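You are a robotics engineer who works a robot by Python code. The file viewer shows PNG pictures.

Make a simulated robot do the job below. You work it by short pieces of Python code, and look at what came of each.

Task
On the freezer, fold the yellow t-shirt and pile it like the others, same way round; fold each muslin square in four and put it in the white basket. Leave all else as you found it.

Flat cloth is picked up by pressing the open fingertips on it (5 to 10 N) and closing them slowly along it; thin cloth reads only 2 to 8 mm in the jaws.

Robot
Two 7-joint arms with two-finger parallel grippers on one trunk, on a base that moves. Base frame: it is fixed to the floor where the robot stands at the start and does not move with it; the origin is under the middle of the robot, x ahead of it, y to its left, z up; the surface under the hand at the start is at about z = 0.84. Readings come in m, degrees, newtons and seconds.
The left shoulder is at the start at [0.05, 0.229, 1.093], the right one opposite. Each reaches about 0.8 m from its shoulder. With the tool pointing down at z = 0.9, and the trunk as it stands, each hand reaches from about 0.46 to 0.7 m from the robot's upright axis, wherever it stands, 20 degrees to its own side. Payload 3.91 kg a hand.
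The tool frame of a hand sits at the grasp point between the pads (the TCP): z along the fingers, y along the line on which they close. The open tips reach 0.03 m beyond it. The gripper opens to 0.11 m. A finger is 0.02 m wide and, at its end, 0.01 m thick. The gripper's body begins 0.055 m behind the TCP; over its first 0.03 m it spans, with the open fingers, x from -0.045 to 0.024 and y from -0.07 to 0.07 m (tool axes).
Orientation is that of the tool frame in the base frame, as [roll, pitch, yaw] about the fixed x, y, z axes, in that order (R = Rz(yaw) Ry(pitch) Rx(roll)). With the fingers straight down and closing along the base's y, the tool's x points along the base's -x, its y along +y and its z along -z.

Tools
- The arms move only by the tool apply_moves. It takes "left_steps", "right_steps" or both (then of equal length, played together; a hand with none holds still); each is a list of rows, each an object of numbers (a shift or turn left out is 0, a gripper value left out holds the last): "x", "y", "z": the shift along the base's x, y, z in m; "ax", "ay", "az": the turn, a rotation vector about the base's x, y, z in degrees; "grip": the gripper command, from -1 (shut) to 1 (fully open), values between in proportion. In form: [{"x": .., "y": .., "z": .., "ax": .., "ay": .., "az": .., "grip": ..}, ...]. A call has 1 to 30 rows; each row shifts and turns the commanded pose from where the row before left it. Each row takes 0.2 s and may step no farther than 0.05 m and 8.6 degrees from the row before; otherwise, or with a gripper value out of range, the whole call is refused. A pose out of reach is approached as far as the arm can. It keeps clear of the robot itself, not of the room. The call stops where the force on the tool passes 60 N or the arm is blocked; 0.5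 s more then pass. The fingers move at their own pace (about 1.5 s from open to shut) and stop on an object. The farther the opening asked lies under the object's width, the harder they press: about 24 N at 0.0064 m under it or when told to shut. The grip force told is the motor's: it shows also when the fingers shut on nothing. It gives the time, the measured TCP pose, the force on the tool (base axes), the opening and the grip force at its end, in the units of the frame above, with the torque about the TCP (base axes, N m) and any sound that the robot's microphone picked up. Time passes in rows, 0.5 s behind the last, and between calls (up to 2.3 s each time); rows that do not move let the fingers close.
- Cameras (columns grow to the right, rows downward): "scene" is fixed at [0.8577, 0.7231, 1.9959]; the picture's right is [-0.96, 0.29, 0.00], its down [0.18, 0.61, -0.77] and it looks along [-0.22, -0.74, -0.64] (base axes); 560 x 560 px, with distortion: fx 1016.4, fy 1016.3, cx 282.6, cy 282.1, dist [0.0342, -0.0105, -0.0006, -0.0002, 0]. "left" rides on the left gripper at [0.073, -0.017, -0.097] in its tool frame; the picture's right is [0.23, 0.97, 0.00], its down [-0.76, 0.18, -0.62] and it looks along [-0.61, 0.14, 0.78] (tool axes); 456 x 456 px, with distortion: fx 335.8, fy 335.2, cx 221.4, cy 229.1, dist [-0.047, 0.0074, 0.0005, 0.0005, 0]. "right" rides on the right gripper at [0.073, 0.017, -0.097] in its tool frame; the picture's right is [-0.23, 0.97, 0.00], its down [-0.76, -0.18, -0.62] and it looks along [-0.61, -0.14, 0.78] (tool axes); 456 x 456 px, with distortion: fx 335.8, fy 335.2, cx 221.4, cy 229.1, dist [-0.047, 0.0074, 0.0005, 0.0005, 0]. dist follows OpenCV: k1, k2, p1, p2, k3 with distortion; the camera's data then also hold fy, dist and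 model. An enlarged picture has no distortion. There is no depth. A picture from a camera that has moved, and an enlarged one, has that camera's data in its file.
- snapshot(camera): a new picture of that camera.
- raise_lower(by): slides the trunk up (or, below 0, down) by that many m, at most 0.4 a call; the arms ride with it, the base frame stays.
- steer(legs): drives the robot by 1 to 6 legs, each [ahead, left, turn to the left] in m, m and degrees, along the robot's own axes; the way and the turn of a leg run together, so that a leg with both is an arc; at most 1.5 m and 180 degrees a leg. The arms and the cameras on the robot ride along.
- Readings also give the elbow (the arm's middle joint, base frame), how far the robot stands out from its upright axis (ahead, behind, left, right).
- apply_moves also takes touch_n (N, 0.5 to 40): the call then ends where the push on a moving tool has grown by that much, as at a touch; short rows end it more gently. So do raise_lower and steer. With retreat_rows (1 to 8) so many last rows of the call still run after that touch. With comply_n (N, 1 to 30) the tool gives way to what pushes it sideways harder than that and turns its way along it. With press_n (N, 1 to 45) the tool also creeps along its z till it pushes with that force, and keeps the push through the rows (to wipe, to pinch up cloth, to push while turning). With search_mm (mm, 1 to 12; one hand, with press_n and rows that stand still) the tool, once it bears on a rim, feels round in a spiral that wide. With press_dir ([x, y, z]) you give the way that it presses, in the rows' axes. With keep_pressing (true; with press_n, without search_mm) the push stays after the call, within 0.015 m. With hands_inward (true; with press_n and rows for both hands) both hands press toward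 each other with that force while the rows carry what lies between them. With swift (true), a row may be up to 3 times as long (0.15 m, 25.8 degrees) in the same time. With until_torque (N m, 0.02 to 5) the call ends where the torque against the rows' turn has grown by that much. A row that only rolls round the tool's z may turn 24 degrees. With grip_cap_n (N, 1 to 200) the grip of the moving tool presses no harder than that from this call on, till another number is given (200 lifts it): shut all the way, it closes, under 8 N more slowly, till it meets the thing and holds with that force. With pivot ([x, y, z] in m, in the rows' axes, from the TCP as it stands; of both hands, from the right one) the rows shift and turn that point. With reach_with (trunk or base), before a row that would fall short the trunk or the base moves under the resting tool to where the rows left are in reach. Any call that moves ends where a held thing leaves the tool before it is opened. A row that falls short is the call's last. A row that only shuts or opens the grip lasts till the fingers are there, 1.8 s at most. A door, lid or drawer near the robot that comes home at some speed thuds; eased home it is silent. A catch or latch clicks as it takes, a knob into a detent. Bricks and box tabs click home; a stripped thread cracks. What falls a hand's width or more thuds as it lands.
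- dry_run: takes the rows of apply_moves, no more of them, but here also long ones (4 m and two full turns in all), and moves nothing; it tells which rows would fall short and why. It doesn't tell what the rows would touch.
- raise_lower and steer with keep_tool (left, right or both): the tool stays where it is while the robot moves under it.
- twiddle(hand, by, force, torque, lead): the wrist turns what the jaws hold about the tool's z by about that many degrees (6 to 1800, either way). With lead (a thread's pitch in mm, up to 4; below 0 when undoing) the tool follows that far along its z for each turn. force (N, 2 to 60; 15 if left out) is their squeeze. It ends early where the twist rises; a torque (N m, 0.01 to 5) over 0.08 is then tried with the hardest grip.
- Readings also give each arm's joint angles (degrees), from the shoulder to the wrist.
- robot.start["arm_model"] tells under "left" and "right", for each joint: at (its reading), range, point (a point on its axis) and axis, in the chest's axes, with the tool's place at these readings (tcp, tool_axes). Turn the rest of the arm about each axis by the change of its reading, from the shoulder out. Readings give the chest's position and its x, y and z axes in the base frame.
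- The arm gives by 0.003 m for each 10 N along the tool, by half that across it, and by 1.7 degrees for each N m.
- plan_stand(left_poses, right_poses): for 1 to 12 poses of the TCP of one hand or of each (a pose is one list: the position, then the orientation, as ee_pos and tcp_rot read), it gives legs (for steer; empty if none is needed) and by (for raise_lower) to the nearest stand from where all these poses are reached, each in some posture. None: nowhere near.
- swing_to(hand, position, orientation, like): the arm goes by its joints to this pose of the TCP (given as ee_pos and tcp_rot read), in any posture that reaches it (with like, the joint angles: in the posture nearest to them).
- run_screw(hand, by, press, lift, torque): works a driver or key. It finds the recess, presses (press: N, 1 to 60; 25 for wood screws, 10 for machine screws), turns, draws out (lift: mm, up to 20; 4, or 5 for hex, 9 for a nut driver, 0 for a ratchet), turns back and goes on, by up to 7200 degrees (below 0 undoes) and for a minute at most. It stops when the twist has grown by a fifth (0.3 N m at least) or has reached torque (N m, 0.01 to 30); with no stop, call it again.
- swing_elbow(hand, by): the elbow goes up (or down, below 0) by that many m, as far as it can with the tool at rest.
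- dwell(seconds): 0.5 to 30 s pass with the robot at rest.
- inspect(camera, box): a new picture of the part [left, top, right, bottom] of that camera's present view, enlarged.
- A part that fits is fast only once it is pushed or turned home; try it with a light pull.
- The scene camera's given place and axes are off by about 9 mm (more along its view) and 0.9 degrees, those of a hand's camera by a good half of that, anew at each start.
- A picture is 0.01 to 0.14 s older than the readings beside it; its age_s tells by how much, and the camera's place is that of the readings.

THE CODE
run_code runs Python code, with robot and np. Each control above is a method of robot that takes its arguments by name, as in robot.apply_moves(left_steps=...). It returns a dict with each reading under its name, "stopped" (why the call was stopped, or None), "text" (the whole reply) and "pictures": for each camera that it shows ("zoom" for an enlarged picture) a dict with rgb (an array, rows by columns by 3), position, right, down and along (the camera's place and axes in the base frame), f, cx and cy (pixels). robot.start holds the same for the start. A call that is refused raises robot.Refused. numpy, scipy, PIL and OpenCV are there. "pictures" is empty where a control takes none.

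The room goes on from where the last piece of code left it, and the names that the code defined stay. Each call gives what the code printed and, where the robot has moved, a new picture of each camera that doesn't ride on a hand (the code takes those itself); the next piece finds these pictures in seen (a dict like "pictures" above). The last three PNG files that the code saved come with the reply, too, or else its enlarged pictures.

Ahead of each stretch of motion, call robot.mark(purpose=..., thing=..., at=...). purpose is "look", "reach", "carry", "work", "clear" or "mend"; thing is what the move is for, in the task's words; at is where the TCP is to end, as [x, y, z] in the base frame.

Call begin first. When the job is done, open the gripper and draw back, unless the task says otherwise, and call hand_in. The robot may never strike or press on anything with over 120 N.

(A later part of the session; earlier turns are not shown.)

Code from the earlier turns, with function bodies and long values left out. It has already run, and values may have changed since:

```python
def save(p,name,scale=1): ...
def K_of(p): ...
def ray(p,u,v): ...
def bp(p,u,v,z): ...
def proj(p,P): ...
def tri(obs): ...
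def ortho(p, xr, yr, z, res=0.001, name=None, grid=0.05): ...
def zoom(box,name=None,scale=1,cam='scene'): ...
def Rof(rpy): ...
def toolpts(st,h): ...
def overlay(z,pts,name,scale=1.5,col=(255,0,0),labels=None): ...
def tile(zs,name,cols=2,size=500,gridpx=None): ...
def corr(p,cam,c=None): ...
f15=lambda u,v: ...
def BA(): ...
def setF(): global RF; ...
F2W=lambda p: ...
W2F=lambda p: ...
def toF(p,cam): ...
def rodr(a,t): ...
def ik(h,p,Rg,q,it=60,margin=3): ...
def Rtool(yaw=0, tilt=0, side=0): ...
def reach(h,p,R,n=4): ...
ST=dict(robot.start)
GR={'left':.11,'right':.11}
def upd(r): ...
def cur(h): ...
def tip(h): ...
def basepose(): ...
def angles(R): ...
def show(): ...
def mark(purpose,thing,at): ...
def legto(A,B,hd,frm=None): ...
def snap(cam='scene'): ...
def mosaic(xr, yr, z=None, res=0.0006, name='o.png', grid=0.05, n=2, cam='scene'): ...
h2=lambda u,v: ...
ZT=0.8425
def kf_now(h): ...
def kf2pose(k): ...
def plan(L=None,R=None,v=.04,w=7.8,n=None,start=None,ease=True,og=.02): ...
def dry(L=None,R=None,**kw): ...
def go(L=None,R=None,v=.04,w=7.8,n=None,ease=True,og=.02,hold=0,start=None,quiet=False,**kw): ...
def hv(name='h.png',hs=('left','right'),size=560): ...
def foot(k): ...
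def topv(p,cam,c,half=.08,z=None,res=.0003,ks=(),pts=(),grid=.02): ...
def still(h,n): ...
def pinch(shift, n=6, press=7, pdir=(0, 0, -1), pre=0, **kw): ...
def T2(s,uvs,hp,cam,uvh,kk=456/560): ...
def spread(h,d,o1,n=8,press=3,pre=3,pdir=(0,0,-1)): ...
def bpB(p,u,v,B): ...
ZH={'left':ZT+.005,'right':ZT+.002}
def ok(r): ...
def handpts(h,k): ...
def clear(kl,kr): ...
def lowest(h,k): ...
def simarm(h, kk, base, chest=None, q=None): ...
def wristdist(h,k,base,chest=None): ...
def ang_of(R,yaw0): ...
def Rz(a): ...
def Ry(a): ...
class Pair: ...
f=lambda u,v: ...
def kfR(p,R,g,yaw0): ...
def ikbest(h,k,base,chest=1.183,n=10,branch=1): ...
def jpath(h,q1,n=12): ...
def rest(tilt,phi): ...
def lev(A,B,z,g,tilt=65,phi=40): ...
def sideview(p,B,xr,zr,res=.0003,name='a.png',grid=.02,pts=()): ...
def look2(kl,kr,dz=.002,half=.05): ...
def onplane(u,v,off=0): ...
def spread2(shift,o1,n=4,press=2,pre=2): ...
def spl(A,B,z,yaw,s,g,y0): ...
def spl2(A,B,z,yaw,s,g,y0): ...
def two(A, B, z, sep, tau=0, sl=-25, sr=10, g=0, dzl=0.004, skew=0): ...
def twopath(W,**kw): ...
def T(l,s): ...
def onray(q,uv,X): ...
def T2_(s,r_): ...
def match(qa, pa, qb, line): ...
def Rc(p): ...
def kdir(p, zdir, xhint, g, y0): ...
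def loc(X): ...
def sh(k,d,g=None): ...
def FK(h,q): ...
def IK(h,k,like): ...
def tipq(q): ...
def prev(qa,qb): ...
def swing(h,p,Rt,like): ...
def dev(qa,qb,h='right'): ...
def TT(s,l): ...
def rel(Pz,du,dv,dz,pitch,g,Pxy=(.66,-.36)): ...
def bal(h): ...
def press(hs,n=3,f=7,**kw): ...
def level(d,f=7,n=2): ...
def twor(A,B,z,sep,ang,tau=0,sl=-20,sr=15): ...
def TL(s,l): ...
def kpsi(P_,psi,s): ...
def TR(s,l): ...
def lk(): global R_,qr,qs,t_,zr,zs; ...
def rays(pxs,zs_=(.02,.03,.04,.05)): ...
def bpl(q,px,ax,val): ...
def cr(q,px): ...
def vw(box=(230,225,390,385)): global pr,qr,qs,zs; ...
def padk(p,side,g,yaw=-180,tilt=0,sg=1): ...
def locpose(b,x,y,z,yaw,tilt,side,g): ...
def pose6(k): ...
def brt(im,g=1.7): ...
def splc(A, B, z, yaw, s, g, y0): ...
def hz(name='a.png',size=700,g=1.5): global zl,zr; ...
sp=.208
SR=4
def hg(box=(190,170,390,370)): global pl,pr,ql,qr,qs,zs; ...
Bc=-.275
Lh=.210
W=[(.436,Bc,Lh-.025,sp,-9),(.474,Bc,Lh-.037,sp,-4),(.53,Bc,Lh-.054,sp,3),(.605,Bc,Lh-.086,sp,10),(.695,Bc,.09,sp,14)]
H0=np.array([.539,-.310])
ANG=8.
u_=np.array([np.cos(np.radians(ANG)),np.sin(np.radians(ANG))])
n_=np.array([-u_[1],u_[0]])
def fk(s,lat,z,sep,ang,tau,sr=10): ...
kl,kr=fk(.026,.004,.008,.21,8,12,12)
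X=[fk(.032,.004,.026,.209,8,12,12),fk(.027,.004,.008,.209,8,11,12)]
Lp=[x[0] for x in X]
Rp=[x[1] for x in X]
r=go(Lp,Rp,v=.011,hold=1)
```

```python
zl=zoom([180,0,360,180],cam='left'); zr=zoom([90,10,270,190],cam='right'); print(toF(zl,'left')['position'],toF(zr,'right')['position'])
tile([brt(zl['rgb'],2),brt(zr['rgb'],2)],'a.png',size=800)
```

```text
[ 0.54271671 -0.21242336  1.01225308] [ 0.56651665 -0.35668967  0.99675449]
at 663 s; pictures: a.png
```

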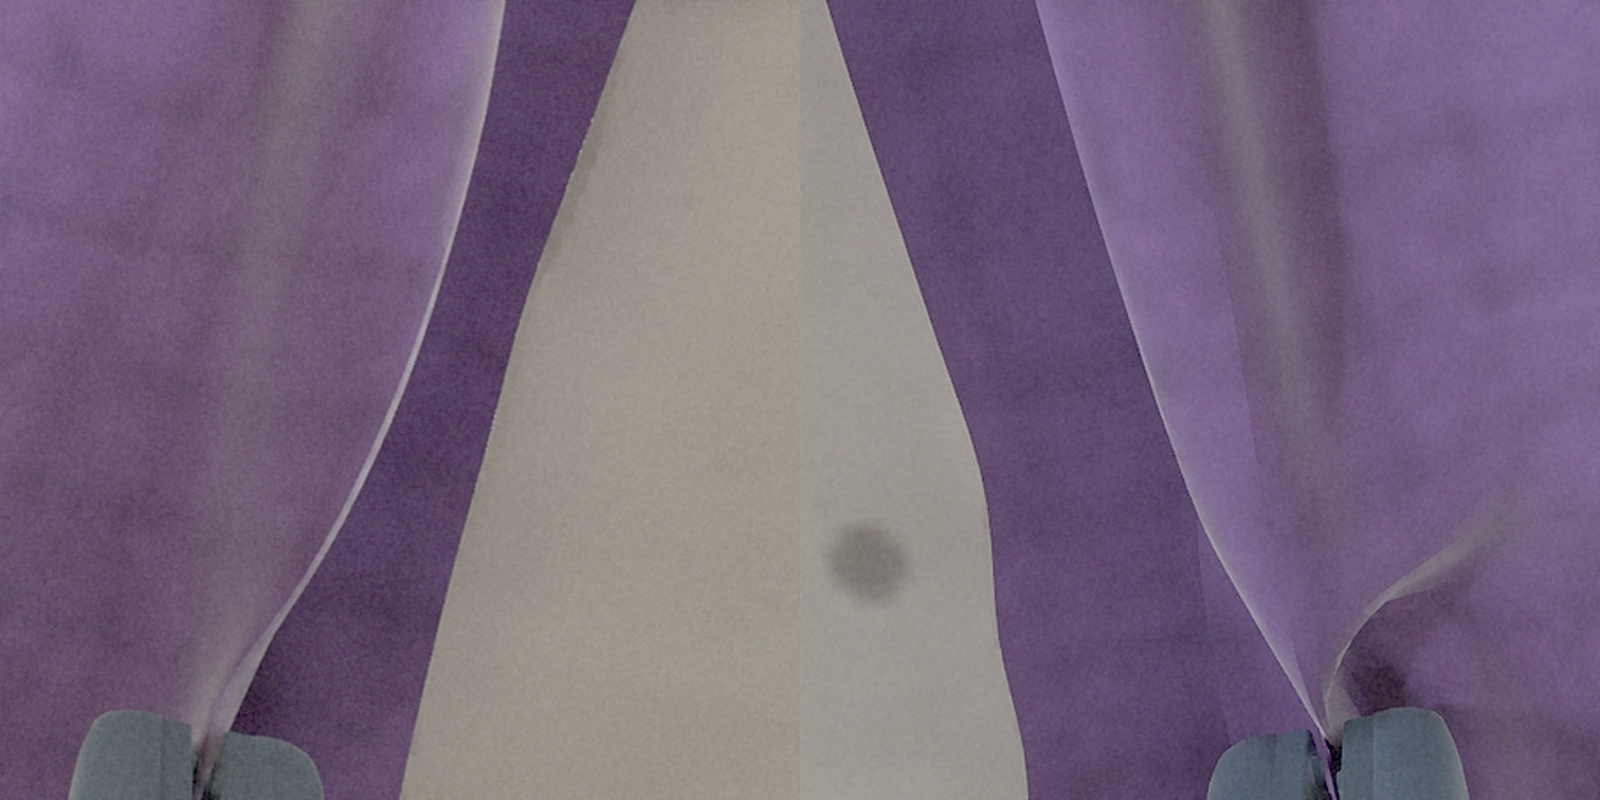

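```python
a,b=kf_now('left'),kf_now('right'); U=np.r_[u_,0]; Nn=np.r_[n_,0]; Zv=np.array([0,0,1.])
Lp=[sh(a,-.013*U+.003*Zv,.028),sh(a,-.015*U+.016*Zv+.005*Nn,.032),sh(a,-.025*U+.05*Zv+.025*Nn,.032)]
Rp=[sh(b,-.013*U+.003*Zv,.028),sh(b,-.015*U+.016*Zv-.003*Nn,.034),sh(b,-.015*U+.05*Zv-.01*Nn,.036)]
mark('clear','purple muslin square',Rp[-1][:3])
r=go(Lp,Rp,v=.018,og=.008,hold=1)
pl,pr=snap('left'),snap('right')
a=topv(pl,'left',(.59,-.23),half=.09,z=ZH['left']+.003,res=.0003,grid=.01); b=topv(pr,'right',(.61,-.39),half=.09,z=ZH['right']+.003,res=.0003,grid=.01)
tile([brt(a,1.6),brt(b,1.6)],'a.png',size=750); zs=zoom([220,235,360,375]); save({'rgb':brt(zs['rgb'],1.4)},'b.png',1.3)
```

```text
t 664.9 stopped None base [ 0.162 -0.121 -0.3  ] chest 1.1861 out [0.45, 0.3, 0.35, 0.59]
  left tip [ 0.523  -0.1769  0.9111] ang [ 92.6  13.1 -23.9] F [ 0.2  0.3 -0.3] w 0.0319 gf 0.0 q [110.0, 12.0, -124.7, 121.6, -117.8, 37.9, 39.8] el [0.51 0.15 1.28]
  right tip [ 0.5661 -0.4177  0.905 ] ang [-79.8   9.2  13.4] F [ 0.3 -0.5 -0.4] w 0.0367 gf 0.2 q [80.1, 77.3, -92.8, 118.7, -93.9, 64.4, -58.5] el [ 0.3  -0.65  1.17]
at 665 s; pictures: scene, a.png, b.png
```

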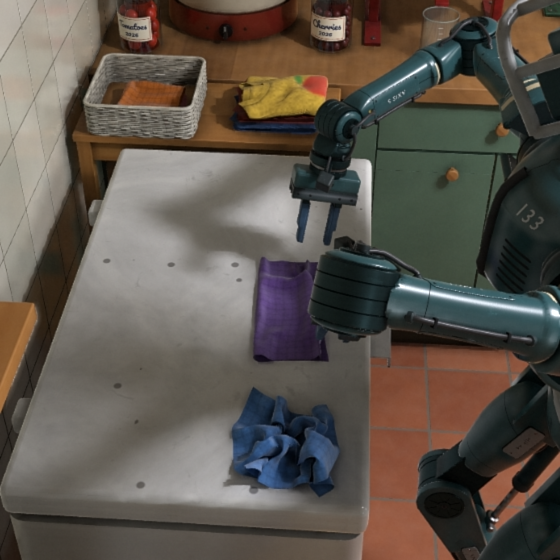

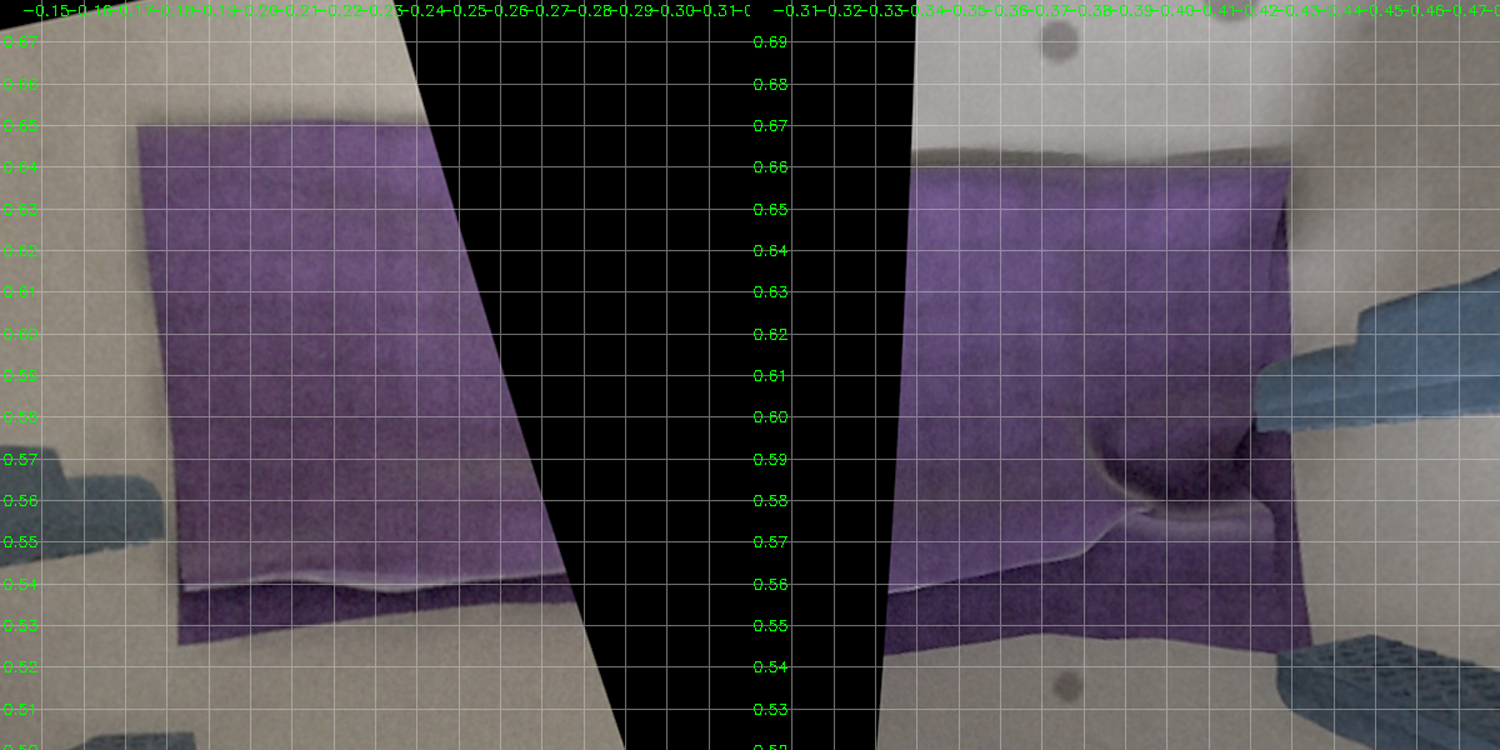

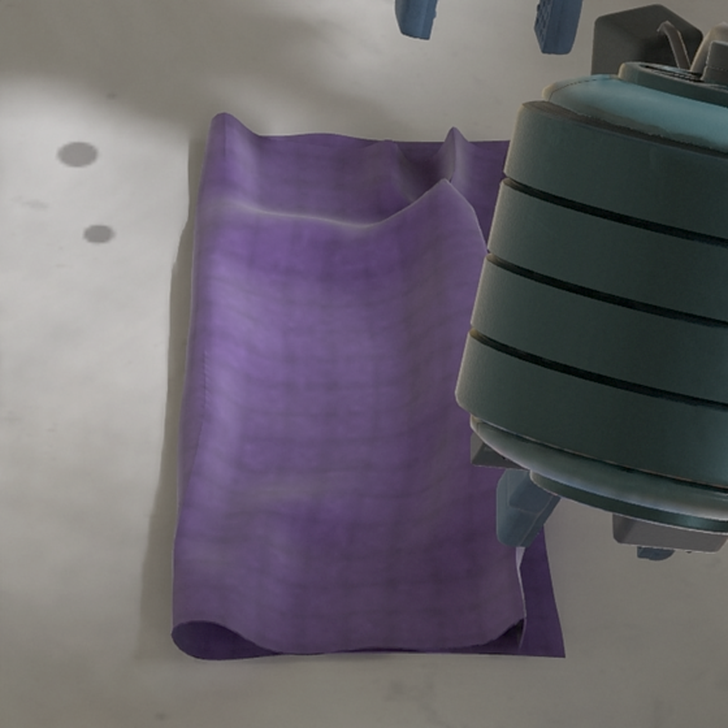

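```python
zl=zoom([130,20,290,180],cam='left'); zr=zoom([140,30,300,190],cam='right'); ql=toF(zl,'left'); qr=toF(zr,'right')
z1=zoom([290,330,340,380]); z2=zoom([275,240,325,290])
print(ql['position'],qr['position'])
tile([brt(z1['rgb'],1.8),brt(zl['rgb'],2),brt(z2['rgb'],1.8),brt(zr['rgb'],2)],'a.png',size=800)
```

```text
[ 0.51434259 -0.1909716   1.06205277] [ 0.55366589 -0.36923911  1.04655787]
at 665 s; pictures: a.png
```

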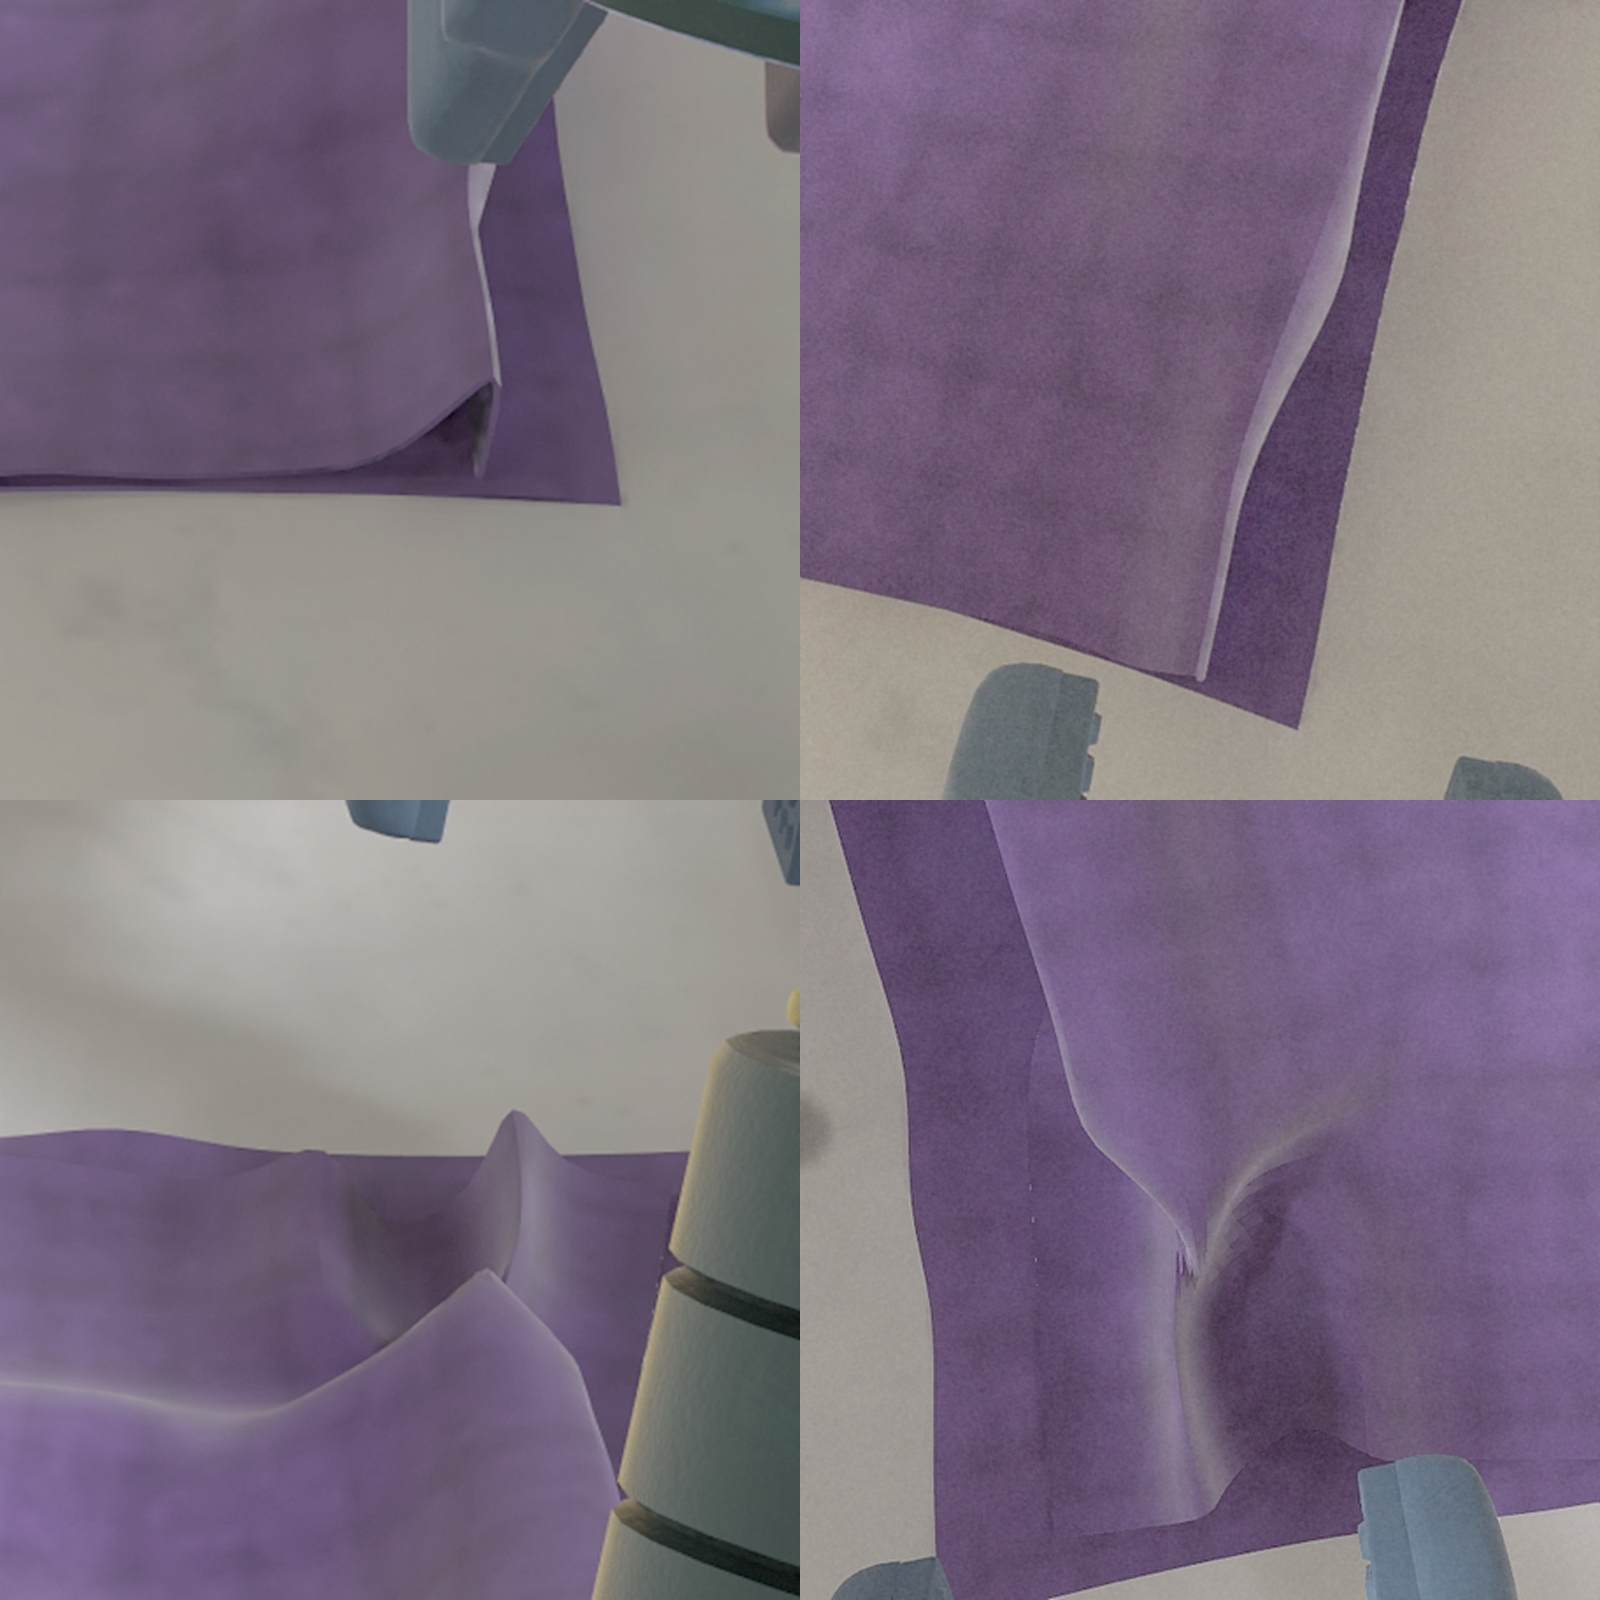

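```python
def npad(A,B,z,yaw,s,g,y0):
    # (A,B): lowest outer corner of the near finger's pad; z of the tip
    k=splc(A,B,z,yaw,s,g,y0); k[:2]+=g/2*np.array([np.cos(np.radians(yaw)),np.sin(np.radians(yaw))]); return k
zl0=.8535; zr0=.8495
Lp=[npad(.528,-.189,zl0+.026,3,-12,.036,90),npad(.535,-.189,zl0+.012,3,-10,.036,90),npad(.546,-.189,zl0+.008,3,-10,.036,90),npad(.551,-.189,zl0+.001,3,-10,.036,90)]
Rp=[npad(.560,-.422,zr0+.034,3,12,.039,-90),npad(.565,-.420,zr0+.022,3,12,.039,-90),npad(.568,-.419,zr0+.011,3,12,.039,-90),npad(.569,-.419,zr0+.001,3,12,.039,-90)]
print(clear(Lp[-1],Rp[-1])); r=dry(Lp,Rp,v=.008)
if 'every row' in r['text']:
    mark('work','purple muslin square',Rp[-1][:3])
    r=go(Lp,Rp,v=.010,hold=2,grip_cap_n=200)
    M0={h:(np.array(ST[h+'_moment']),np.array(ST[h+'_wrist_force'])) for h in('left','right')}
    hz(g=1.9)
```

```text
0.054762673993597126
N 12 every row is in reach
t 667.7 stopped None base [ 0.162 -0.121 -0.3  ] chest 1.1855 out [0.48, 0.3, 0.3, 0.56]
  left tip [ 0.5692 -0.1974  0.8544] ang [ 92.8   0.6 -10.2] F [0.3 0.1 0.4] w 0.0349 gf 0.0 q [101.6, 0.0, -125.0, 91.5, -76.3, 45.3, -3.4] el [0.52 0.09 1.24]
  right tip [ 0.588  -0.4082  0.8507] ang [-87.4  -0.6  12.2] F [ 0.5 -0.8 -0.5] w 0.0367 gf 0.0 q [75.8, 64.8, -94.3, 103.6, -89.7, 67.8, -56.1] el [ 0.36 -0.62  1.15]
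at 668 s; pictures: scene, a.png
```

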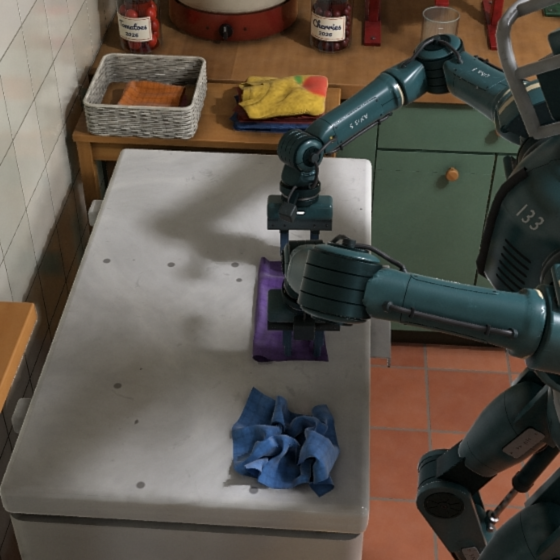

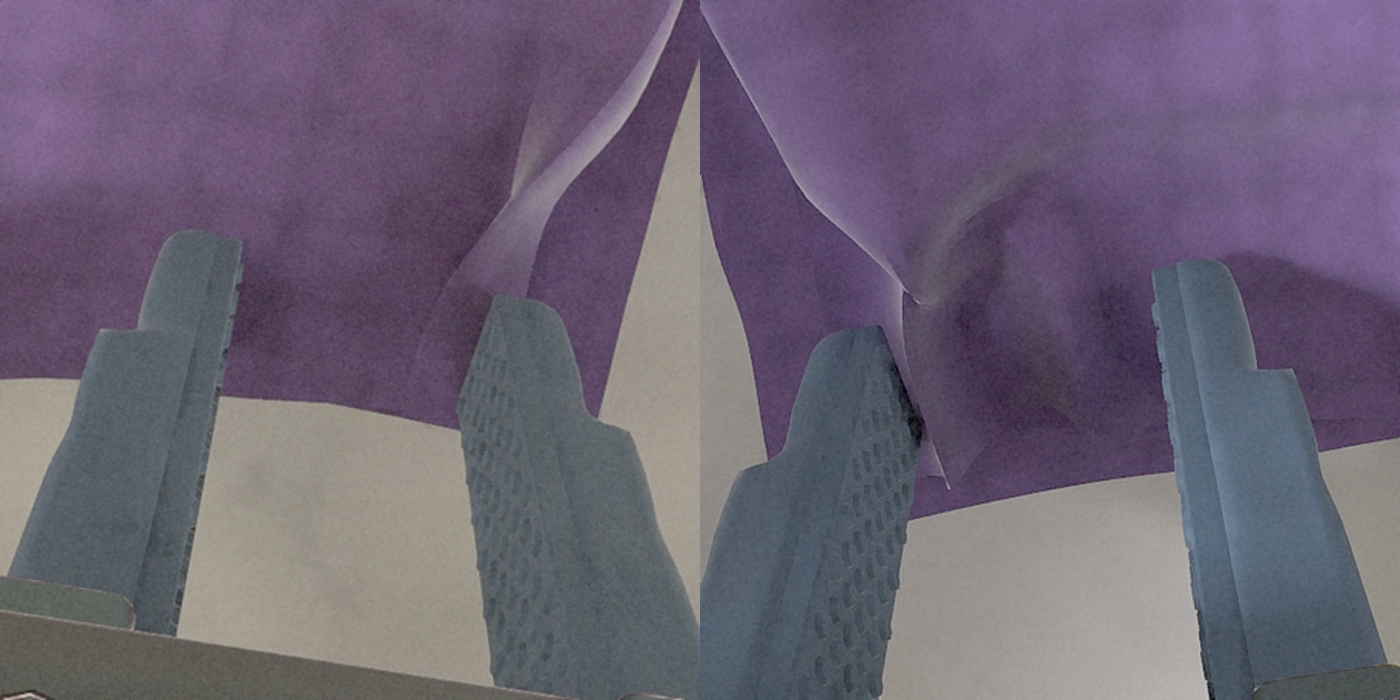

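```python
r=press(['left','right'],n=6,f=4); show(); ol=bal('left'); orr=bal('right')
```

```text
t 669.1 stopped None base [ 0.162 -0.121 -0.3  ] chest 1.1855 out [0.48, 0.3, 0.3, 0.56]
  left tip [ 0.5695 -0.1976  0.8532] ang [ 92.8   0.6 -10.2] F [0.5 0.5 4.6] w 0.0349 gf 0.1 q [101.4, 0.0, -125.0, 91.3, -76.3, 45.3, -3.6] el [0.52 0.09 1.24]
  right tip [ 0.5881 -0.4081  0.8492] ang [-87.4  -0.3  12.2] F [ 0.9 -0.9  3.6] w 0.0371 gf 0.2 q [75.6, 64.9, -94.3, 103.6, -90.0, 67.3, -56.1] el [ 0.36 -0.62  1.15]
left Fz 4.2 centre of pressure along tool y 0.0285 finger at 0.023 y [-1.   -0.05 -0.  ]
right Fz 4.1 centre of pressure along tool y 0.0133 finger at 0.0245 y [1.   0.05 0.01]
at 669 s; pictures: scene
```

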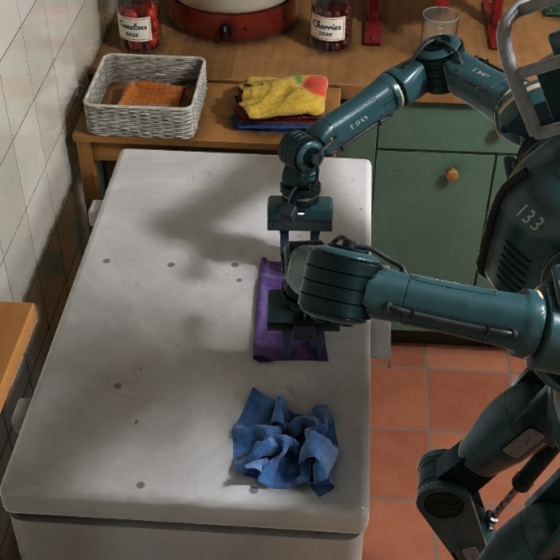

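```python
o=level({'left':1.0},f=4,n=2)
if o[0][0]>.016: o=level({'left':.8},f=4,n=2)
out={}; n=5
for h,dg in(('left',.014),('right',.015)):
    g0=GR[h]; dw=F2W([-dg/2,-dg/2*.05,0])/n
    out[h+'_steps']=[dict(x=float(dw[0]),y=float(dw[1]),grip=float((g0+dg*(i+1)/n)/.055-1)) for i in range(n)]; GR[h]=g0+dg
r=upd(robot.apply_moves(**out,press_n=4,press_dir=[0,0,-1])); show(); hz(g=1.9)
```

```text
left Fz 4.8 centre of pressure along tool y 0.0221 finger at 0.023 y [-1.   -0.05  0.02]
left Fz 4.4 centre of pressure along tool y -0.0112 finger at 0.023 y [-1.   -0.05  0.03]
t 672.1 stopped None base [ 0.162 -0.121 -0.3  ] chest 1.1856 out [0.48, 0.3, 0.3, 0.57]
  left tip [ 0.5637 -0.1983  0.8532] ang [ 93.2  -1.  -10.3] F [1.  0.3 4.2] w 0.0502 gf 0.1 q [100.8, 0.3, -124.2, 91.1, -74.9, 46.2, -4.5] el [0.52 0.09 1.23]
  right tip [ 0.5819 -0.4079  0.8493] ang [-87.2  -0.3  12. ] F [ 1.6 -0.7  6. ] w 0.0544 gf 0.0 q [75.4, 65.7, -94.4, 105.1, -90.6, 67.2, -55.4] el [ 0.35 -0.63  1.15]
at 672 s; pictures: scene, a.png
```

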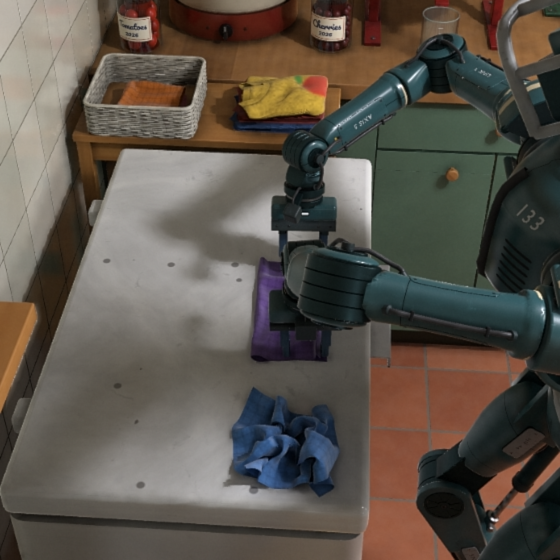

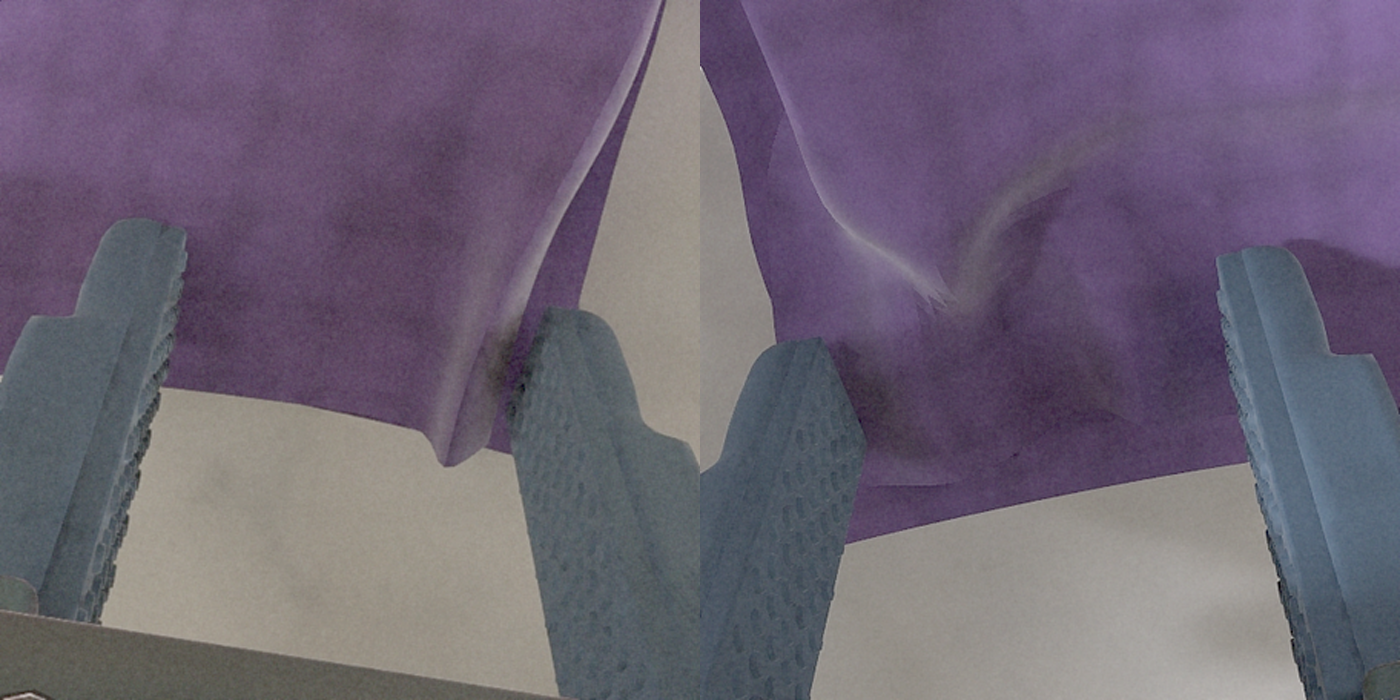

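```python
a,b=kf_now('left'),kf_now('right')
kpL=[.43,.06,ZT+.15,90,-4,-15,.032]
kp=np.array([.602,-.408,ZT+.03,-178,0,0,.04])
Lp=[sh(a,[-.002,.002,.03]),[.50,-.09,ZT+.11,91,-2,-12,.04],kpL]
Rp=[sh(b,[-.001,0,.03]),[.592,-.408,ZT+.05,-130,4,5,.046],kp]
r=dry(Lp,Rp,v=.03)
if 'every row' in r['text']:
    mark('reach','purple muslin square',kp[:3])
    r=go(Lp,Rp,v=.03,hold=2)
    M0={'right':(np.array(ST['right_moment']),np.array(ST['right_wrist_force']))}
    pr=snap('right'); a=topv(pr,'right',kp,half=.07,z=ZH['right']+.003,res=.0002,grid=.01,ks=[sh(kp,[0,0,-.025])])
    q,im=mosaic((.50,.70),(-.46,-.15),z=ZT+.003,res=.0004,name=None,grid=.02); save({'rgb':brt(im,1.5)},'o.png',1)
    tile([brt(pr['rgb'],1.8),brt(a,1.8)],'a.png',size=750)
```

```text
N 17 every row is in reach
t 676.2 stopped None base [ 0.162 -0.121 -0.3  ] chest 1.1853 out [0.54, 0.3, 0.58, 0.55]
  left tip [0.4282 0.06   0.9905] ang [ 89.9  -4.  -14.8] F [ 0.6 -0.3  0. ] w 0.0322 gf 0.2 q [124.5, 69.4, -122.3, 143.6, -73.4, 68.6, -22.5] el [0.33 0.39 1.25]
  right tip [ 0.6006 -0.4082  0.8698] ang [-1.78e+02 -1.00e-01  4.00e-01] F [ 0.  -0.6 -0.2] w 0.0394 gf 0.2 q [79.2, 59.2, -93.8, 104.9, -98.5, 78.6, 44.4] el [ 0.38 -0.61  1.15]
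at 676 s; pictures: scene, o.png, a.png
```

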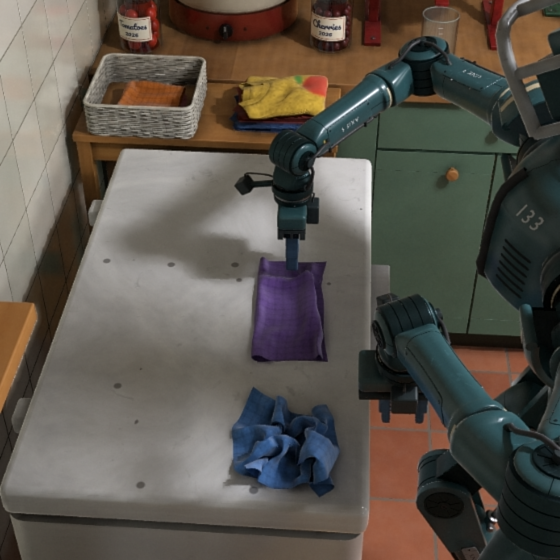

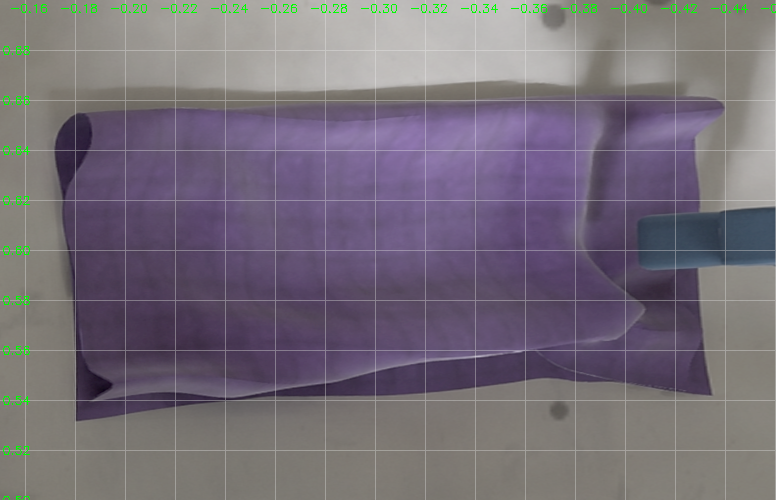

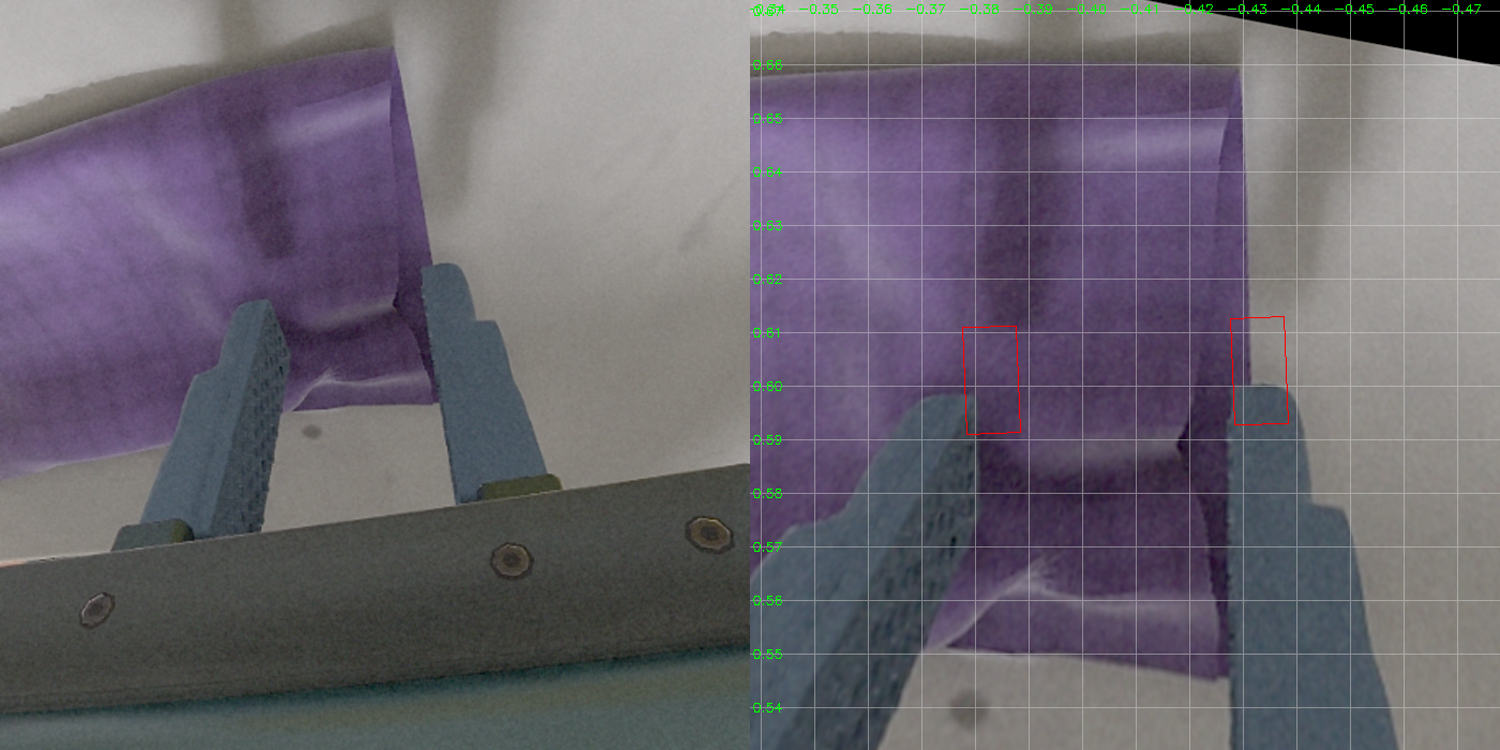

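```python
kq=np.array([.604,-.4075,.8495,-178,0,.7,.034])
mark('reach','purple muslin square',kq[:3])
r=go(R=[kq],v=.008,quiet=True)
r=press(['right'],n=5,f=7); show(); o=bal('right')
zr=zoom([130,90,320,280],cam='right'); save({'rgb':brt(zr['rgb'],2)},'a.png',1.6)
```

```text
t 678.7 stopped None base [ 0.162 -0.121 -0.3  ] chest 1.1853 out [0.54, 0.3, 0.58, 0.54]
  left tip [0.4279 0.0601 0.9904] ang [ 89.9  -4.  -14.8] F [ 0.3 -0.2  0.1] w 0.0322 gf 0.1 q [124.4, 69.3, -122.3, 143.5, -73.5, 68.5, -22.4] el [0.33 0.39 1.25]
  right tip [ 0.604  -0.4076  0.8471] ang [-178.     0.2    0.6] F [-1.3 -1.1  6.9] w 0.0337 gf 0.1 q [76.6, 58.0, -94.5, 102.8, -100.4, 75.7, 43.9] el [ 0.39 -0.61  1.14]
right Fz 7.1 centre of pressure along tool y 0.0153 finger at 0.022 y [ 0.03 -1.   -0.01]
at 679 s; pictures: scene, a.png
```

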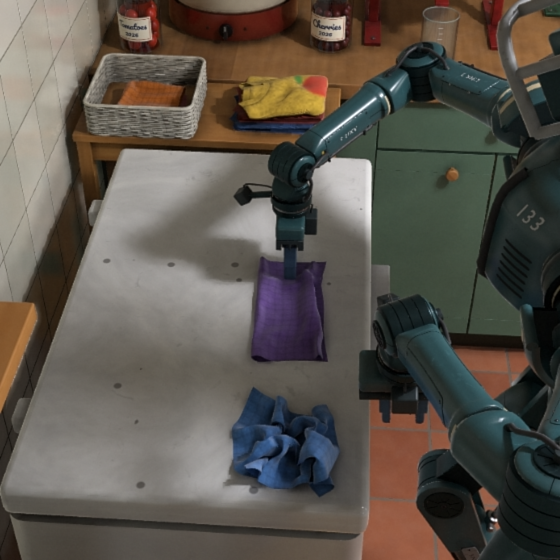

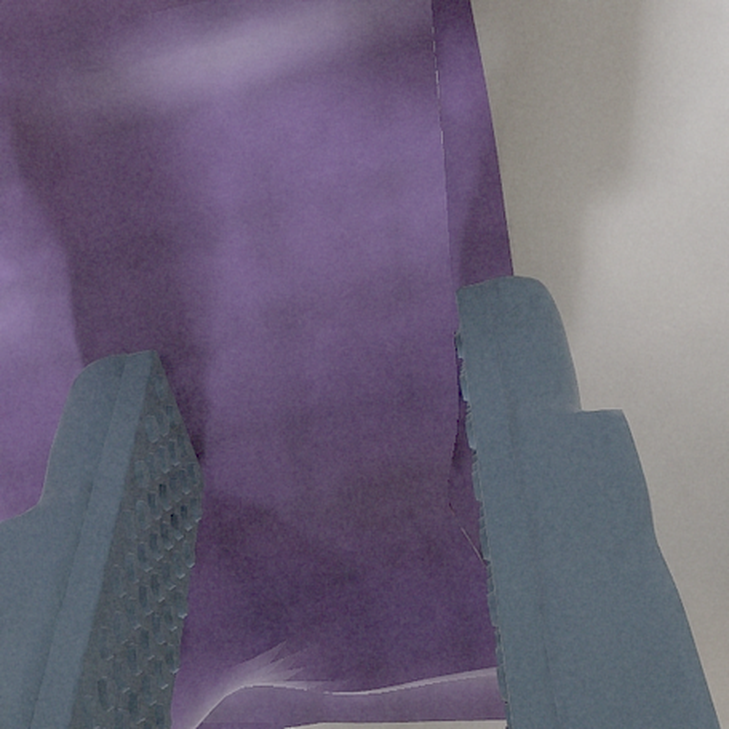

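```python
mark('work','purple muslin square',tip('right')+[0,.015,0])
r=pinch({'right':(-.0005,.015)},n=7,press=7)
z1=zoom([60,20,360,320],cam='right')
r=upd(robot.apply_moves(right_steps=[dict(grip=-1)]*2,grip_cap_n=20)); show()
kn=kf_now('right'); kb=sh(kn,[0,.002,.02],0)
r=go(R=[kb],v=.008)
zr=zoom([60,20,360,320],cam='right'); zs=zoom([230,220,350,340]); tile([brt(z['rgb'],1.7) for z in (zs,z1,zr)],'a.png',cols=3,size=640)
```

```text
t 680.7 stopped None base [ 0.162 -0.121 -0.3  ] chest 1.1853 out [0.54, 0.3, 0.58, 0.54]
  left tip [0.4281 0.06   0.9906] ang [ 89.9  -4.  -14.8] F [0.5 0.1 0.1] w 0.0322 gf 0.1 q [124.4, 69.3, -122.3, 143.5, -73.4, 68.5, -22.4] el [0.33 0.39 1.25]
  right tip [ 0.6041 -0.3929  0.8468] ang [-178.1    0.3    0.8] F [ 0.3 -2.   6.4] w 0.0022 gf 24.1 q [76.4, 56.3, -94.2, 103.2, -100.8, 75.9, 46.2] el [ 0.39 -0.6   1.14]
t 681.2 stopped None base [ 0.162 -0.121 -0.3  ] chest 1.1853 out [0.54, 0.3, 0.58, 0.54]
  left tip [0.428  0.06   0.9907] ang [ 89.9  -4.  -14.8] F [ 0.4 -0.1  0.1] w 0.0322 gf 0.0 q [124.4, 69.3, -122.3, 143.5, -73.4, 68.5, -22.4] el [0.33 0.39 1.25]
  right tip [ 0.604  -0.3928  0.8468] ang [-178.1    0.3    0.8] F [ 0.4 -1.9  6.3] w 0.0022 gf 24.1 q [76.3, 56.3, -94.2, 103.2, -100.8, 75.9, 46.2] el [ 0.39 -0.6   1.14]
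t 682.5 stopped None base [ 0.162 -0.121 -0.3  ] chest 1.1853 out [0.54, 0.3, 0.58, 0.54]
  left tip [0.4284 0.0599 0.9907] ang [ 89.9  -4.  -14.8] F [0.4 0.  0. ] w 0.0322 gf 0.1 q [124.5, 69.3, -122.3, 143.5, -73.4, 68.5, -22.4] el [0.33 0.39 1.25]
  right tip [ 0.6032 -0.3903  0.8634] ang [-178.1   -0.     0.9] F [ 0.3 -0.7 -0.3] w 0.0022 gf 23.4 q [77.8, 56.7, -93.2, 104.5, -99.3, 78.1, 46.6] el [ 0.39 -0.6   1.14]
at 682 s; pictures: scene, a.png
```

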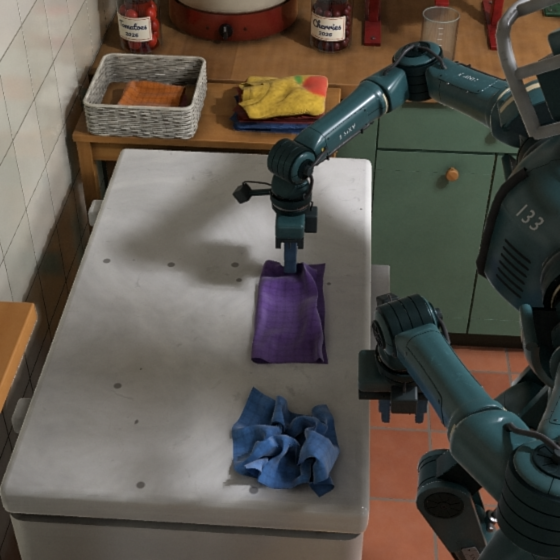

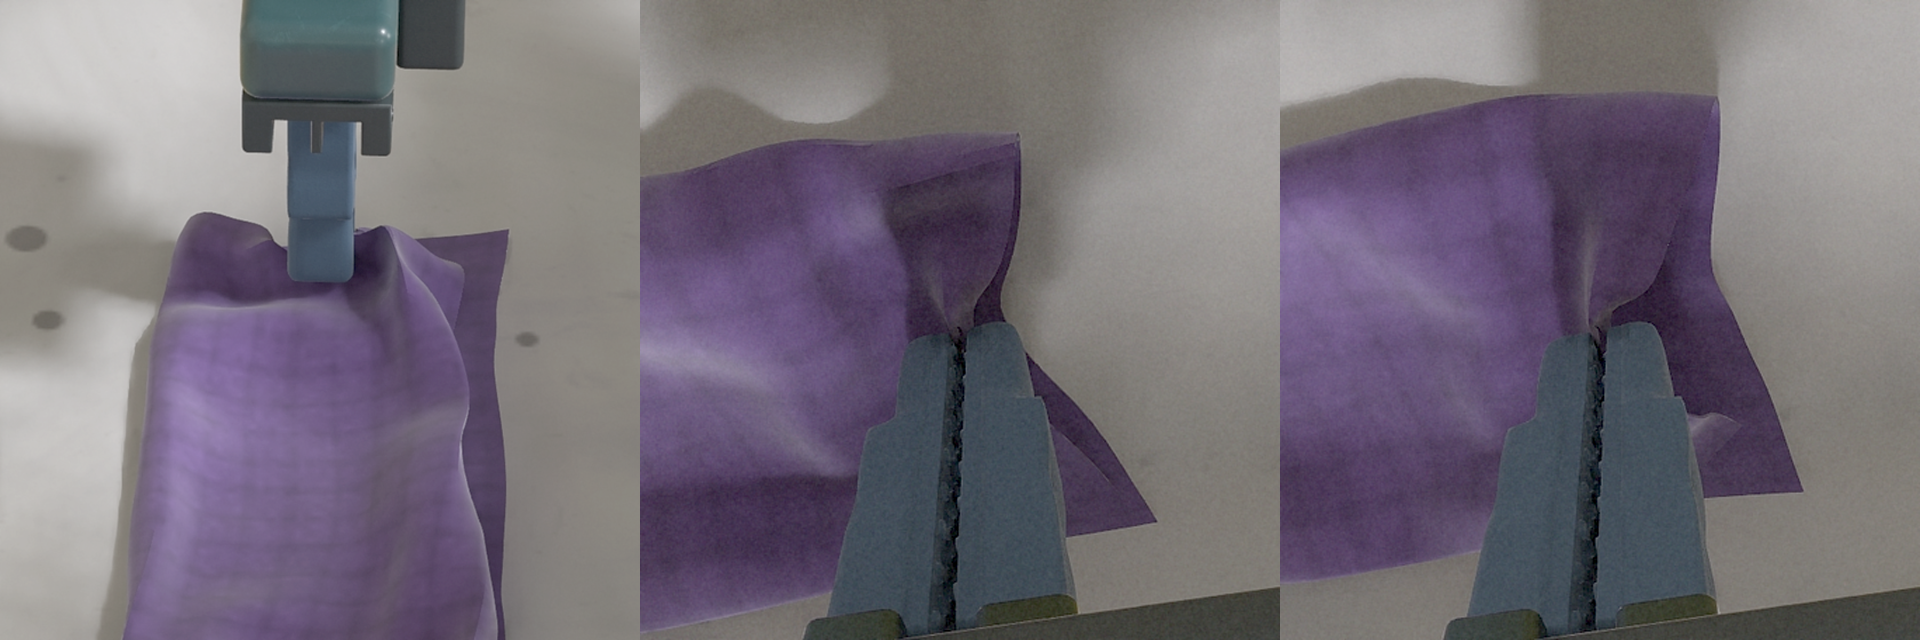

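```python
kn=kf_now('right')
Rp=[np.r_[.6035,-.393,.853,kn[3:6],0],np.r_[.604,-.400,.853,kn[3:6],.024],np.r_[.604,-.398,.860,kn[3:6],.044]]
mark('mend','purple muslin square',Rp[-1][:3])
r=go(R=Rp,v=.008,og=.009,hold=2,grip_cap_n=200)
M0={'right':(np.array(ST['right_moment']),np.array(ST['right_wrist_force']))}
pr=snap('right'); kq=np.r_[.604,-.398,.8475,kn[3:6],.044]
a=topv(pr,'right',kq,half=.07,z=ZH['right']+.003,res=.0002,grid=.01,ks=[kq])
zr=zoom([60,20,360,320],cam='right'); zs=zoom([230,220,350,340]); tile([brt(x,1.7) for x in (zs['rgb'],zr['rgb'],a)],'a.png',cols=3,size=640)
```

```text
t 684.6 stopped None base [ 0.162 -0.121 -0.3  ] chest 1.1853 out [0.54, 0.3, 0.58, 0.54]
  left tip [0.4284 0.0599 0.9906] ang [ 89.9  -4.  -14.8] F [0.4 0.  0.1] w 0.0322 gf 0.1 q [124.4, 69.3, -122.3, 143.5, -73.4, 68.5, -22.4] el [0.33 0.39 1.25]
  right tip [ 0.6035 -0.3983  0.8602] ang [-178.1   -0.     0.9] F [-0.2 -0.7 -0.3] w 0.0436 gf 0.0 q [77.3, 57.5, -93.0, 103.9, -99.4, 77.8, 45.2] el [ 0.39 -0.6   1.14]
at 685 s; pictures: scene, a.png
```

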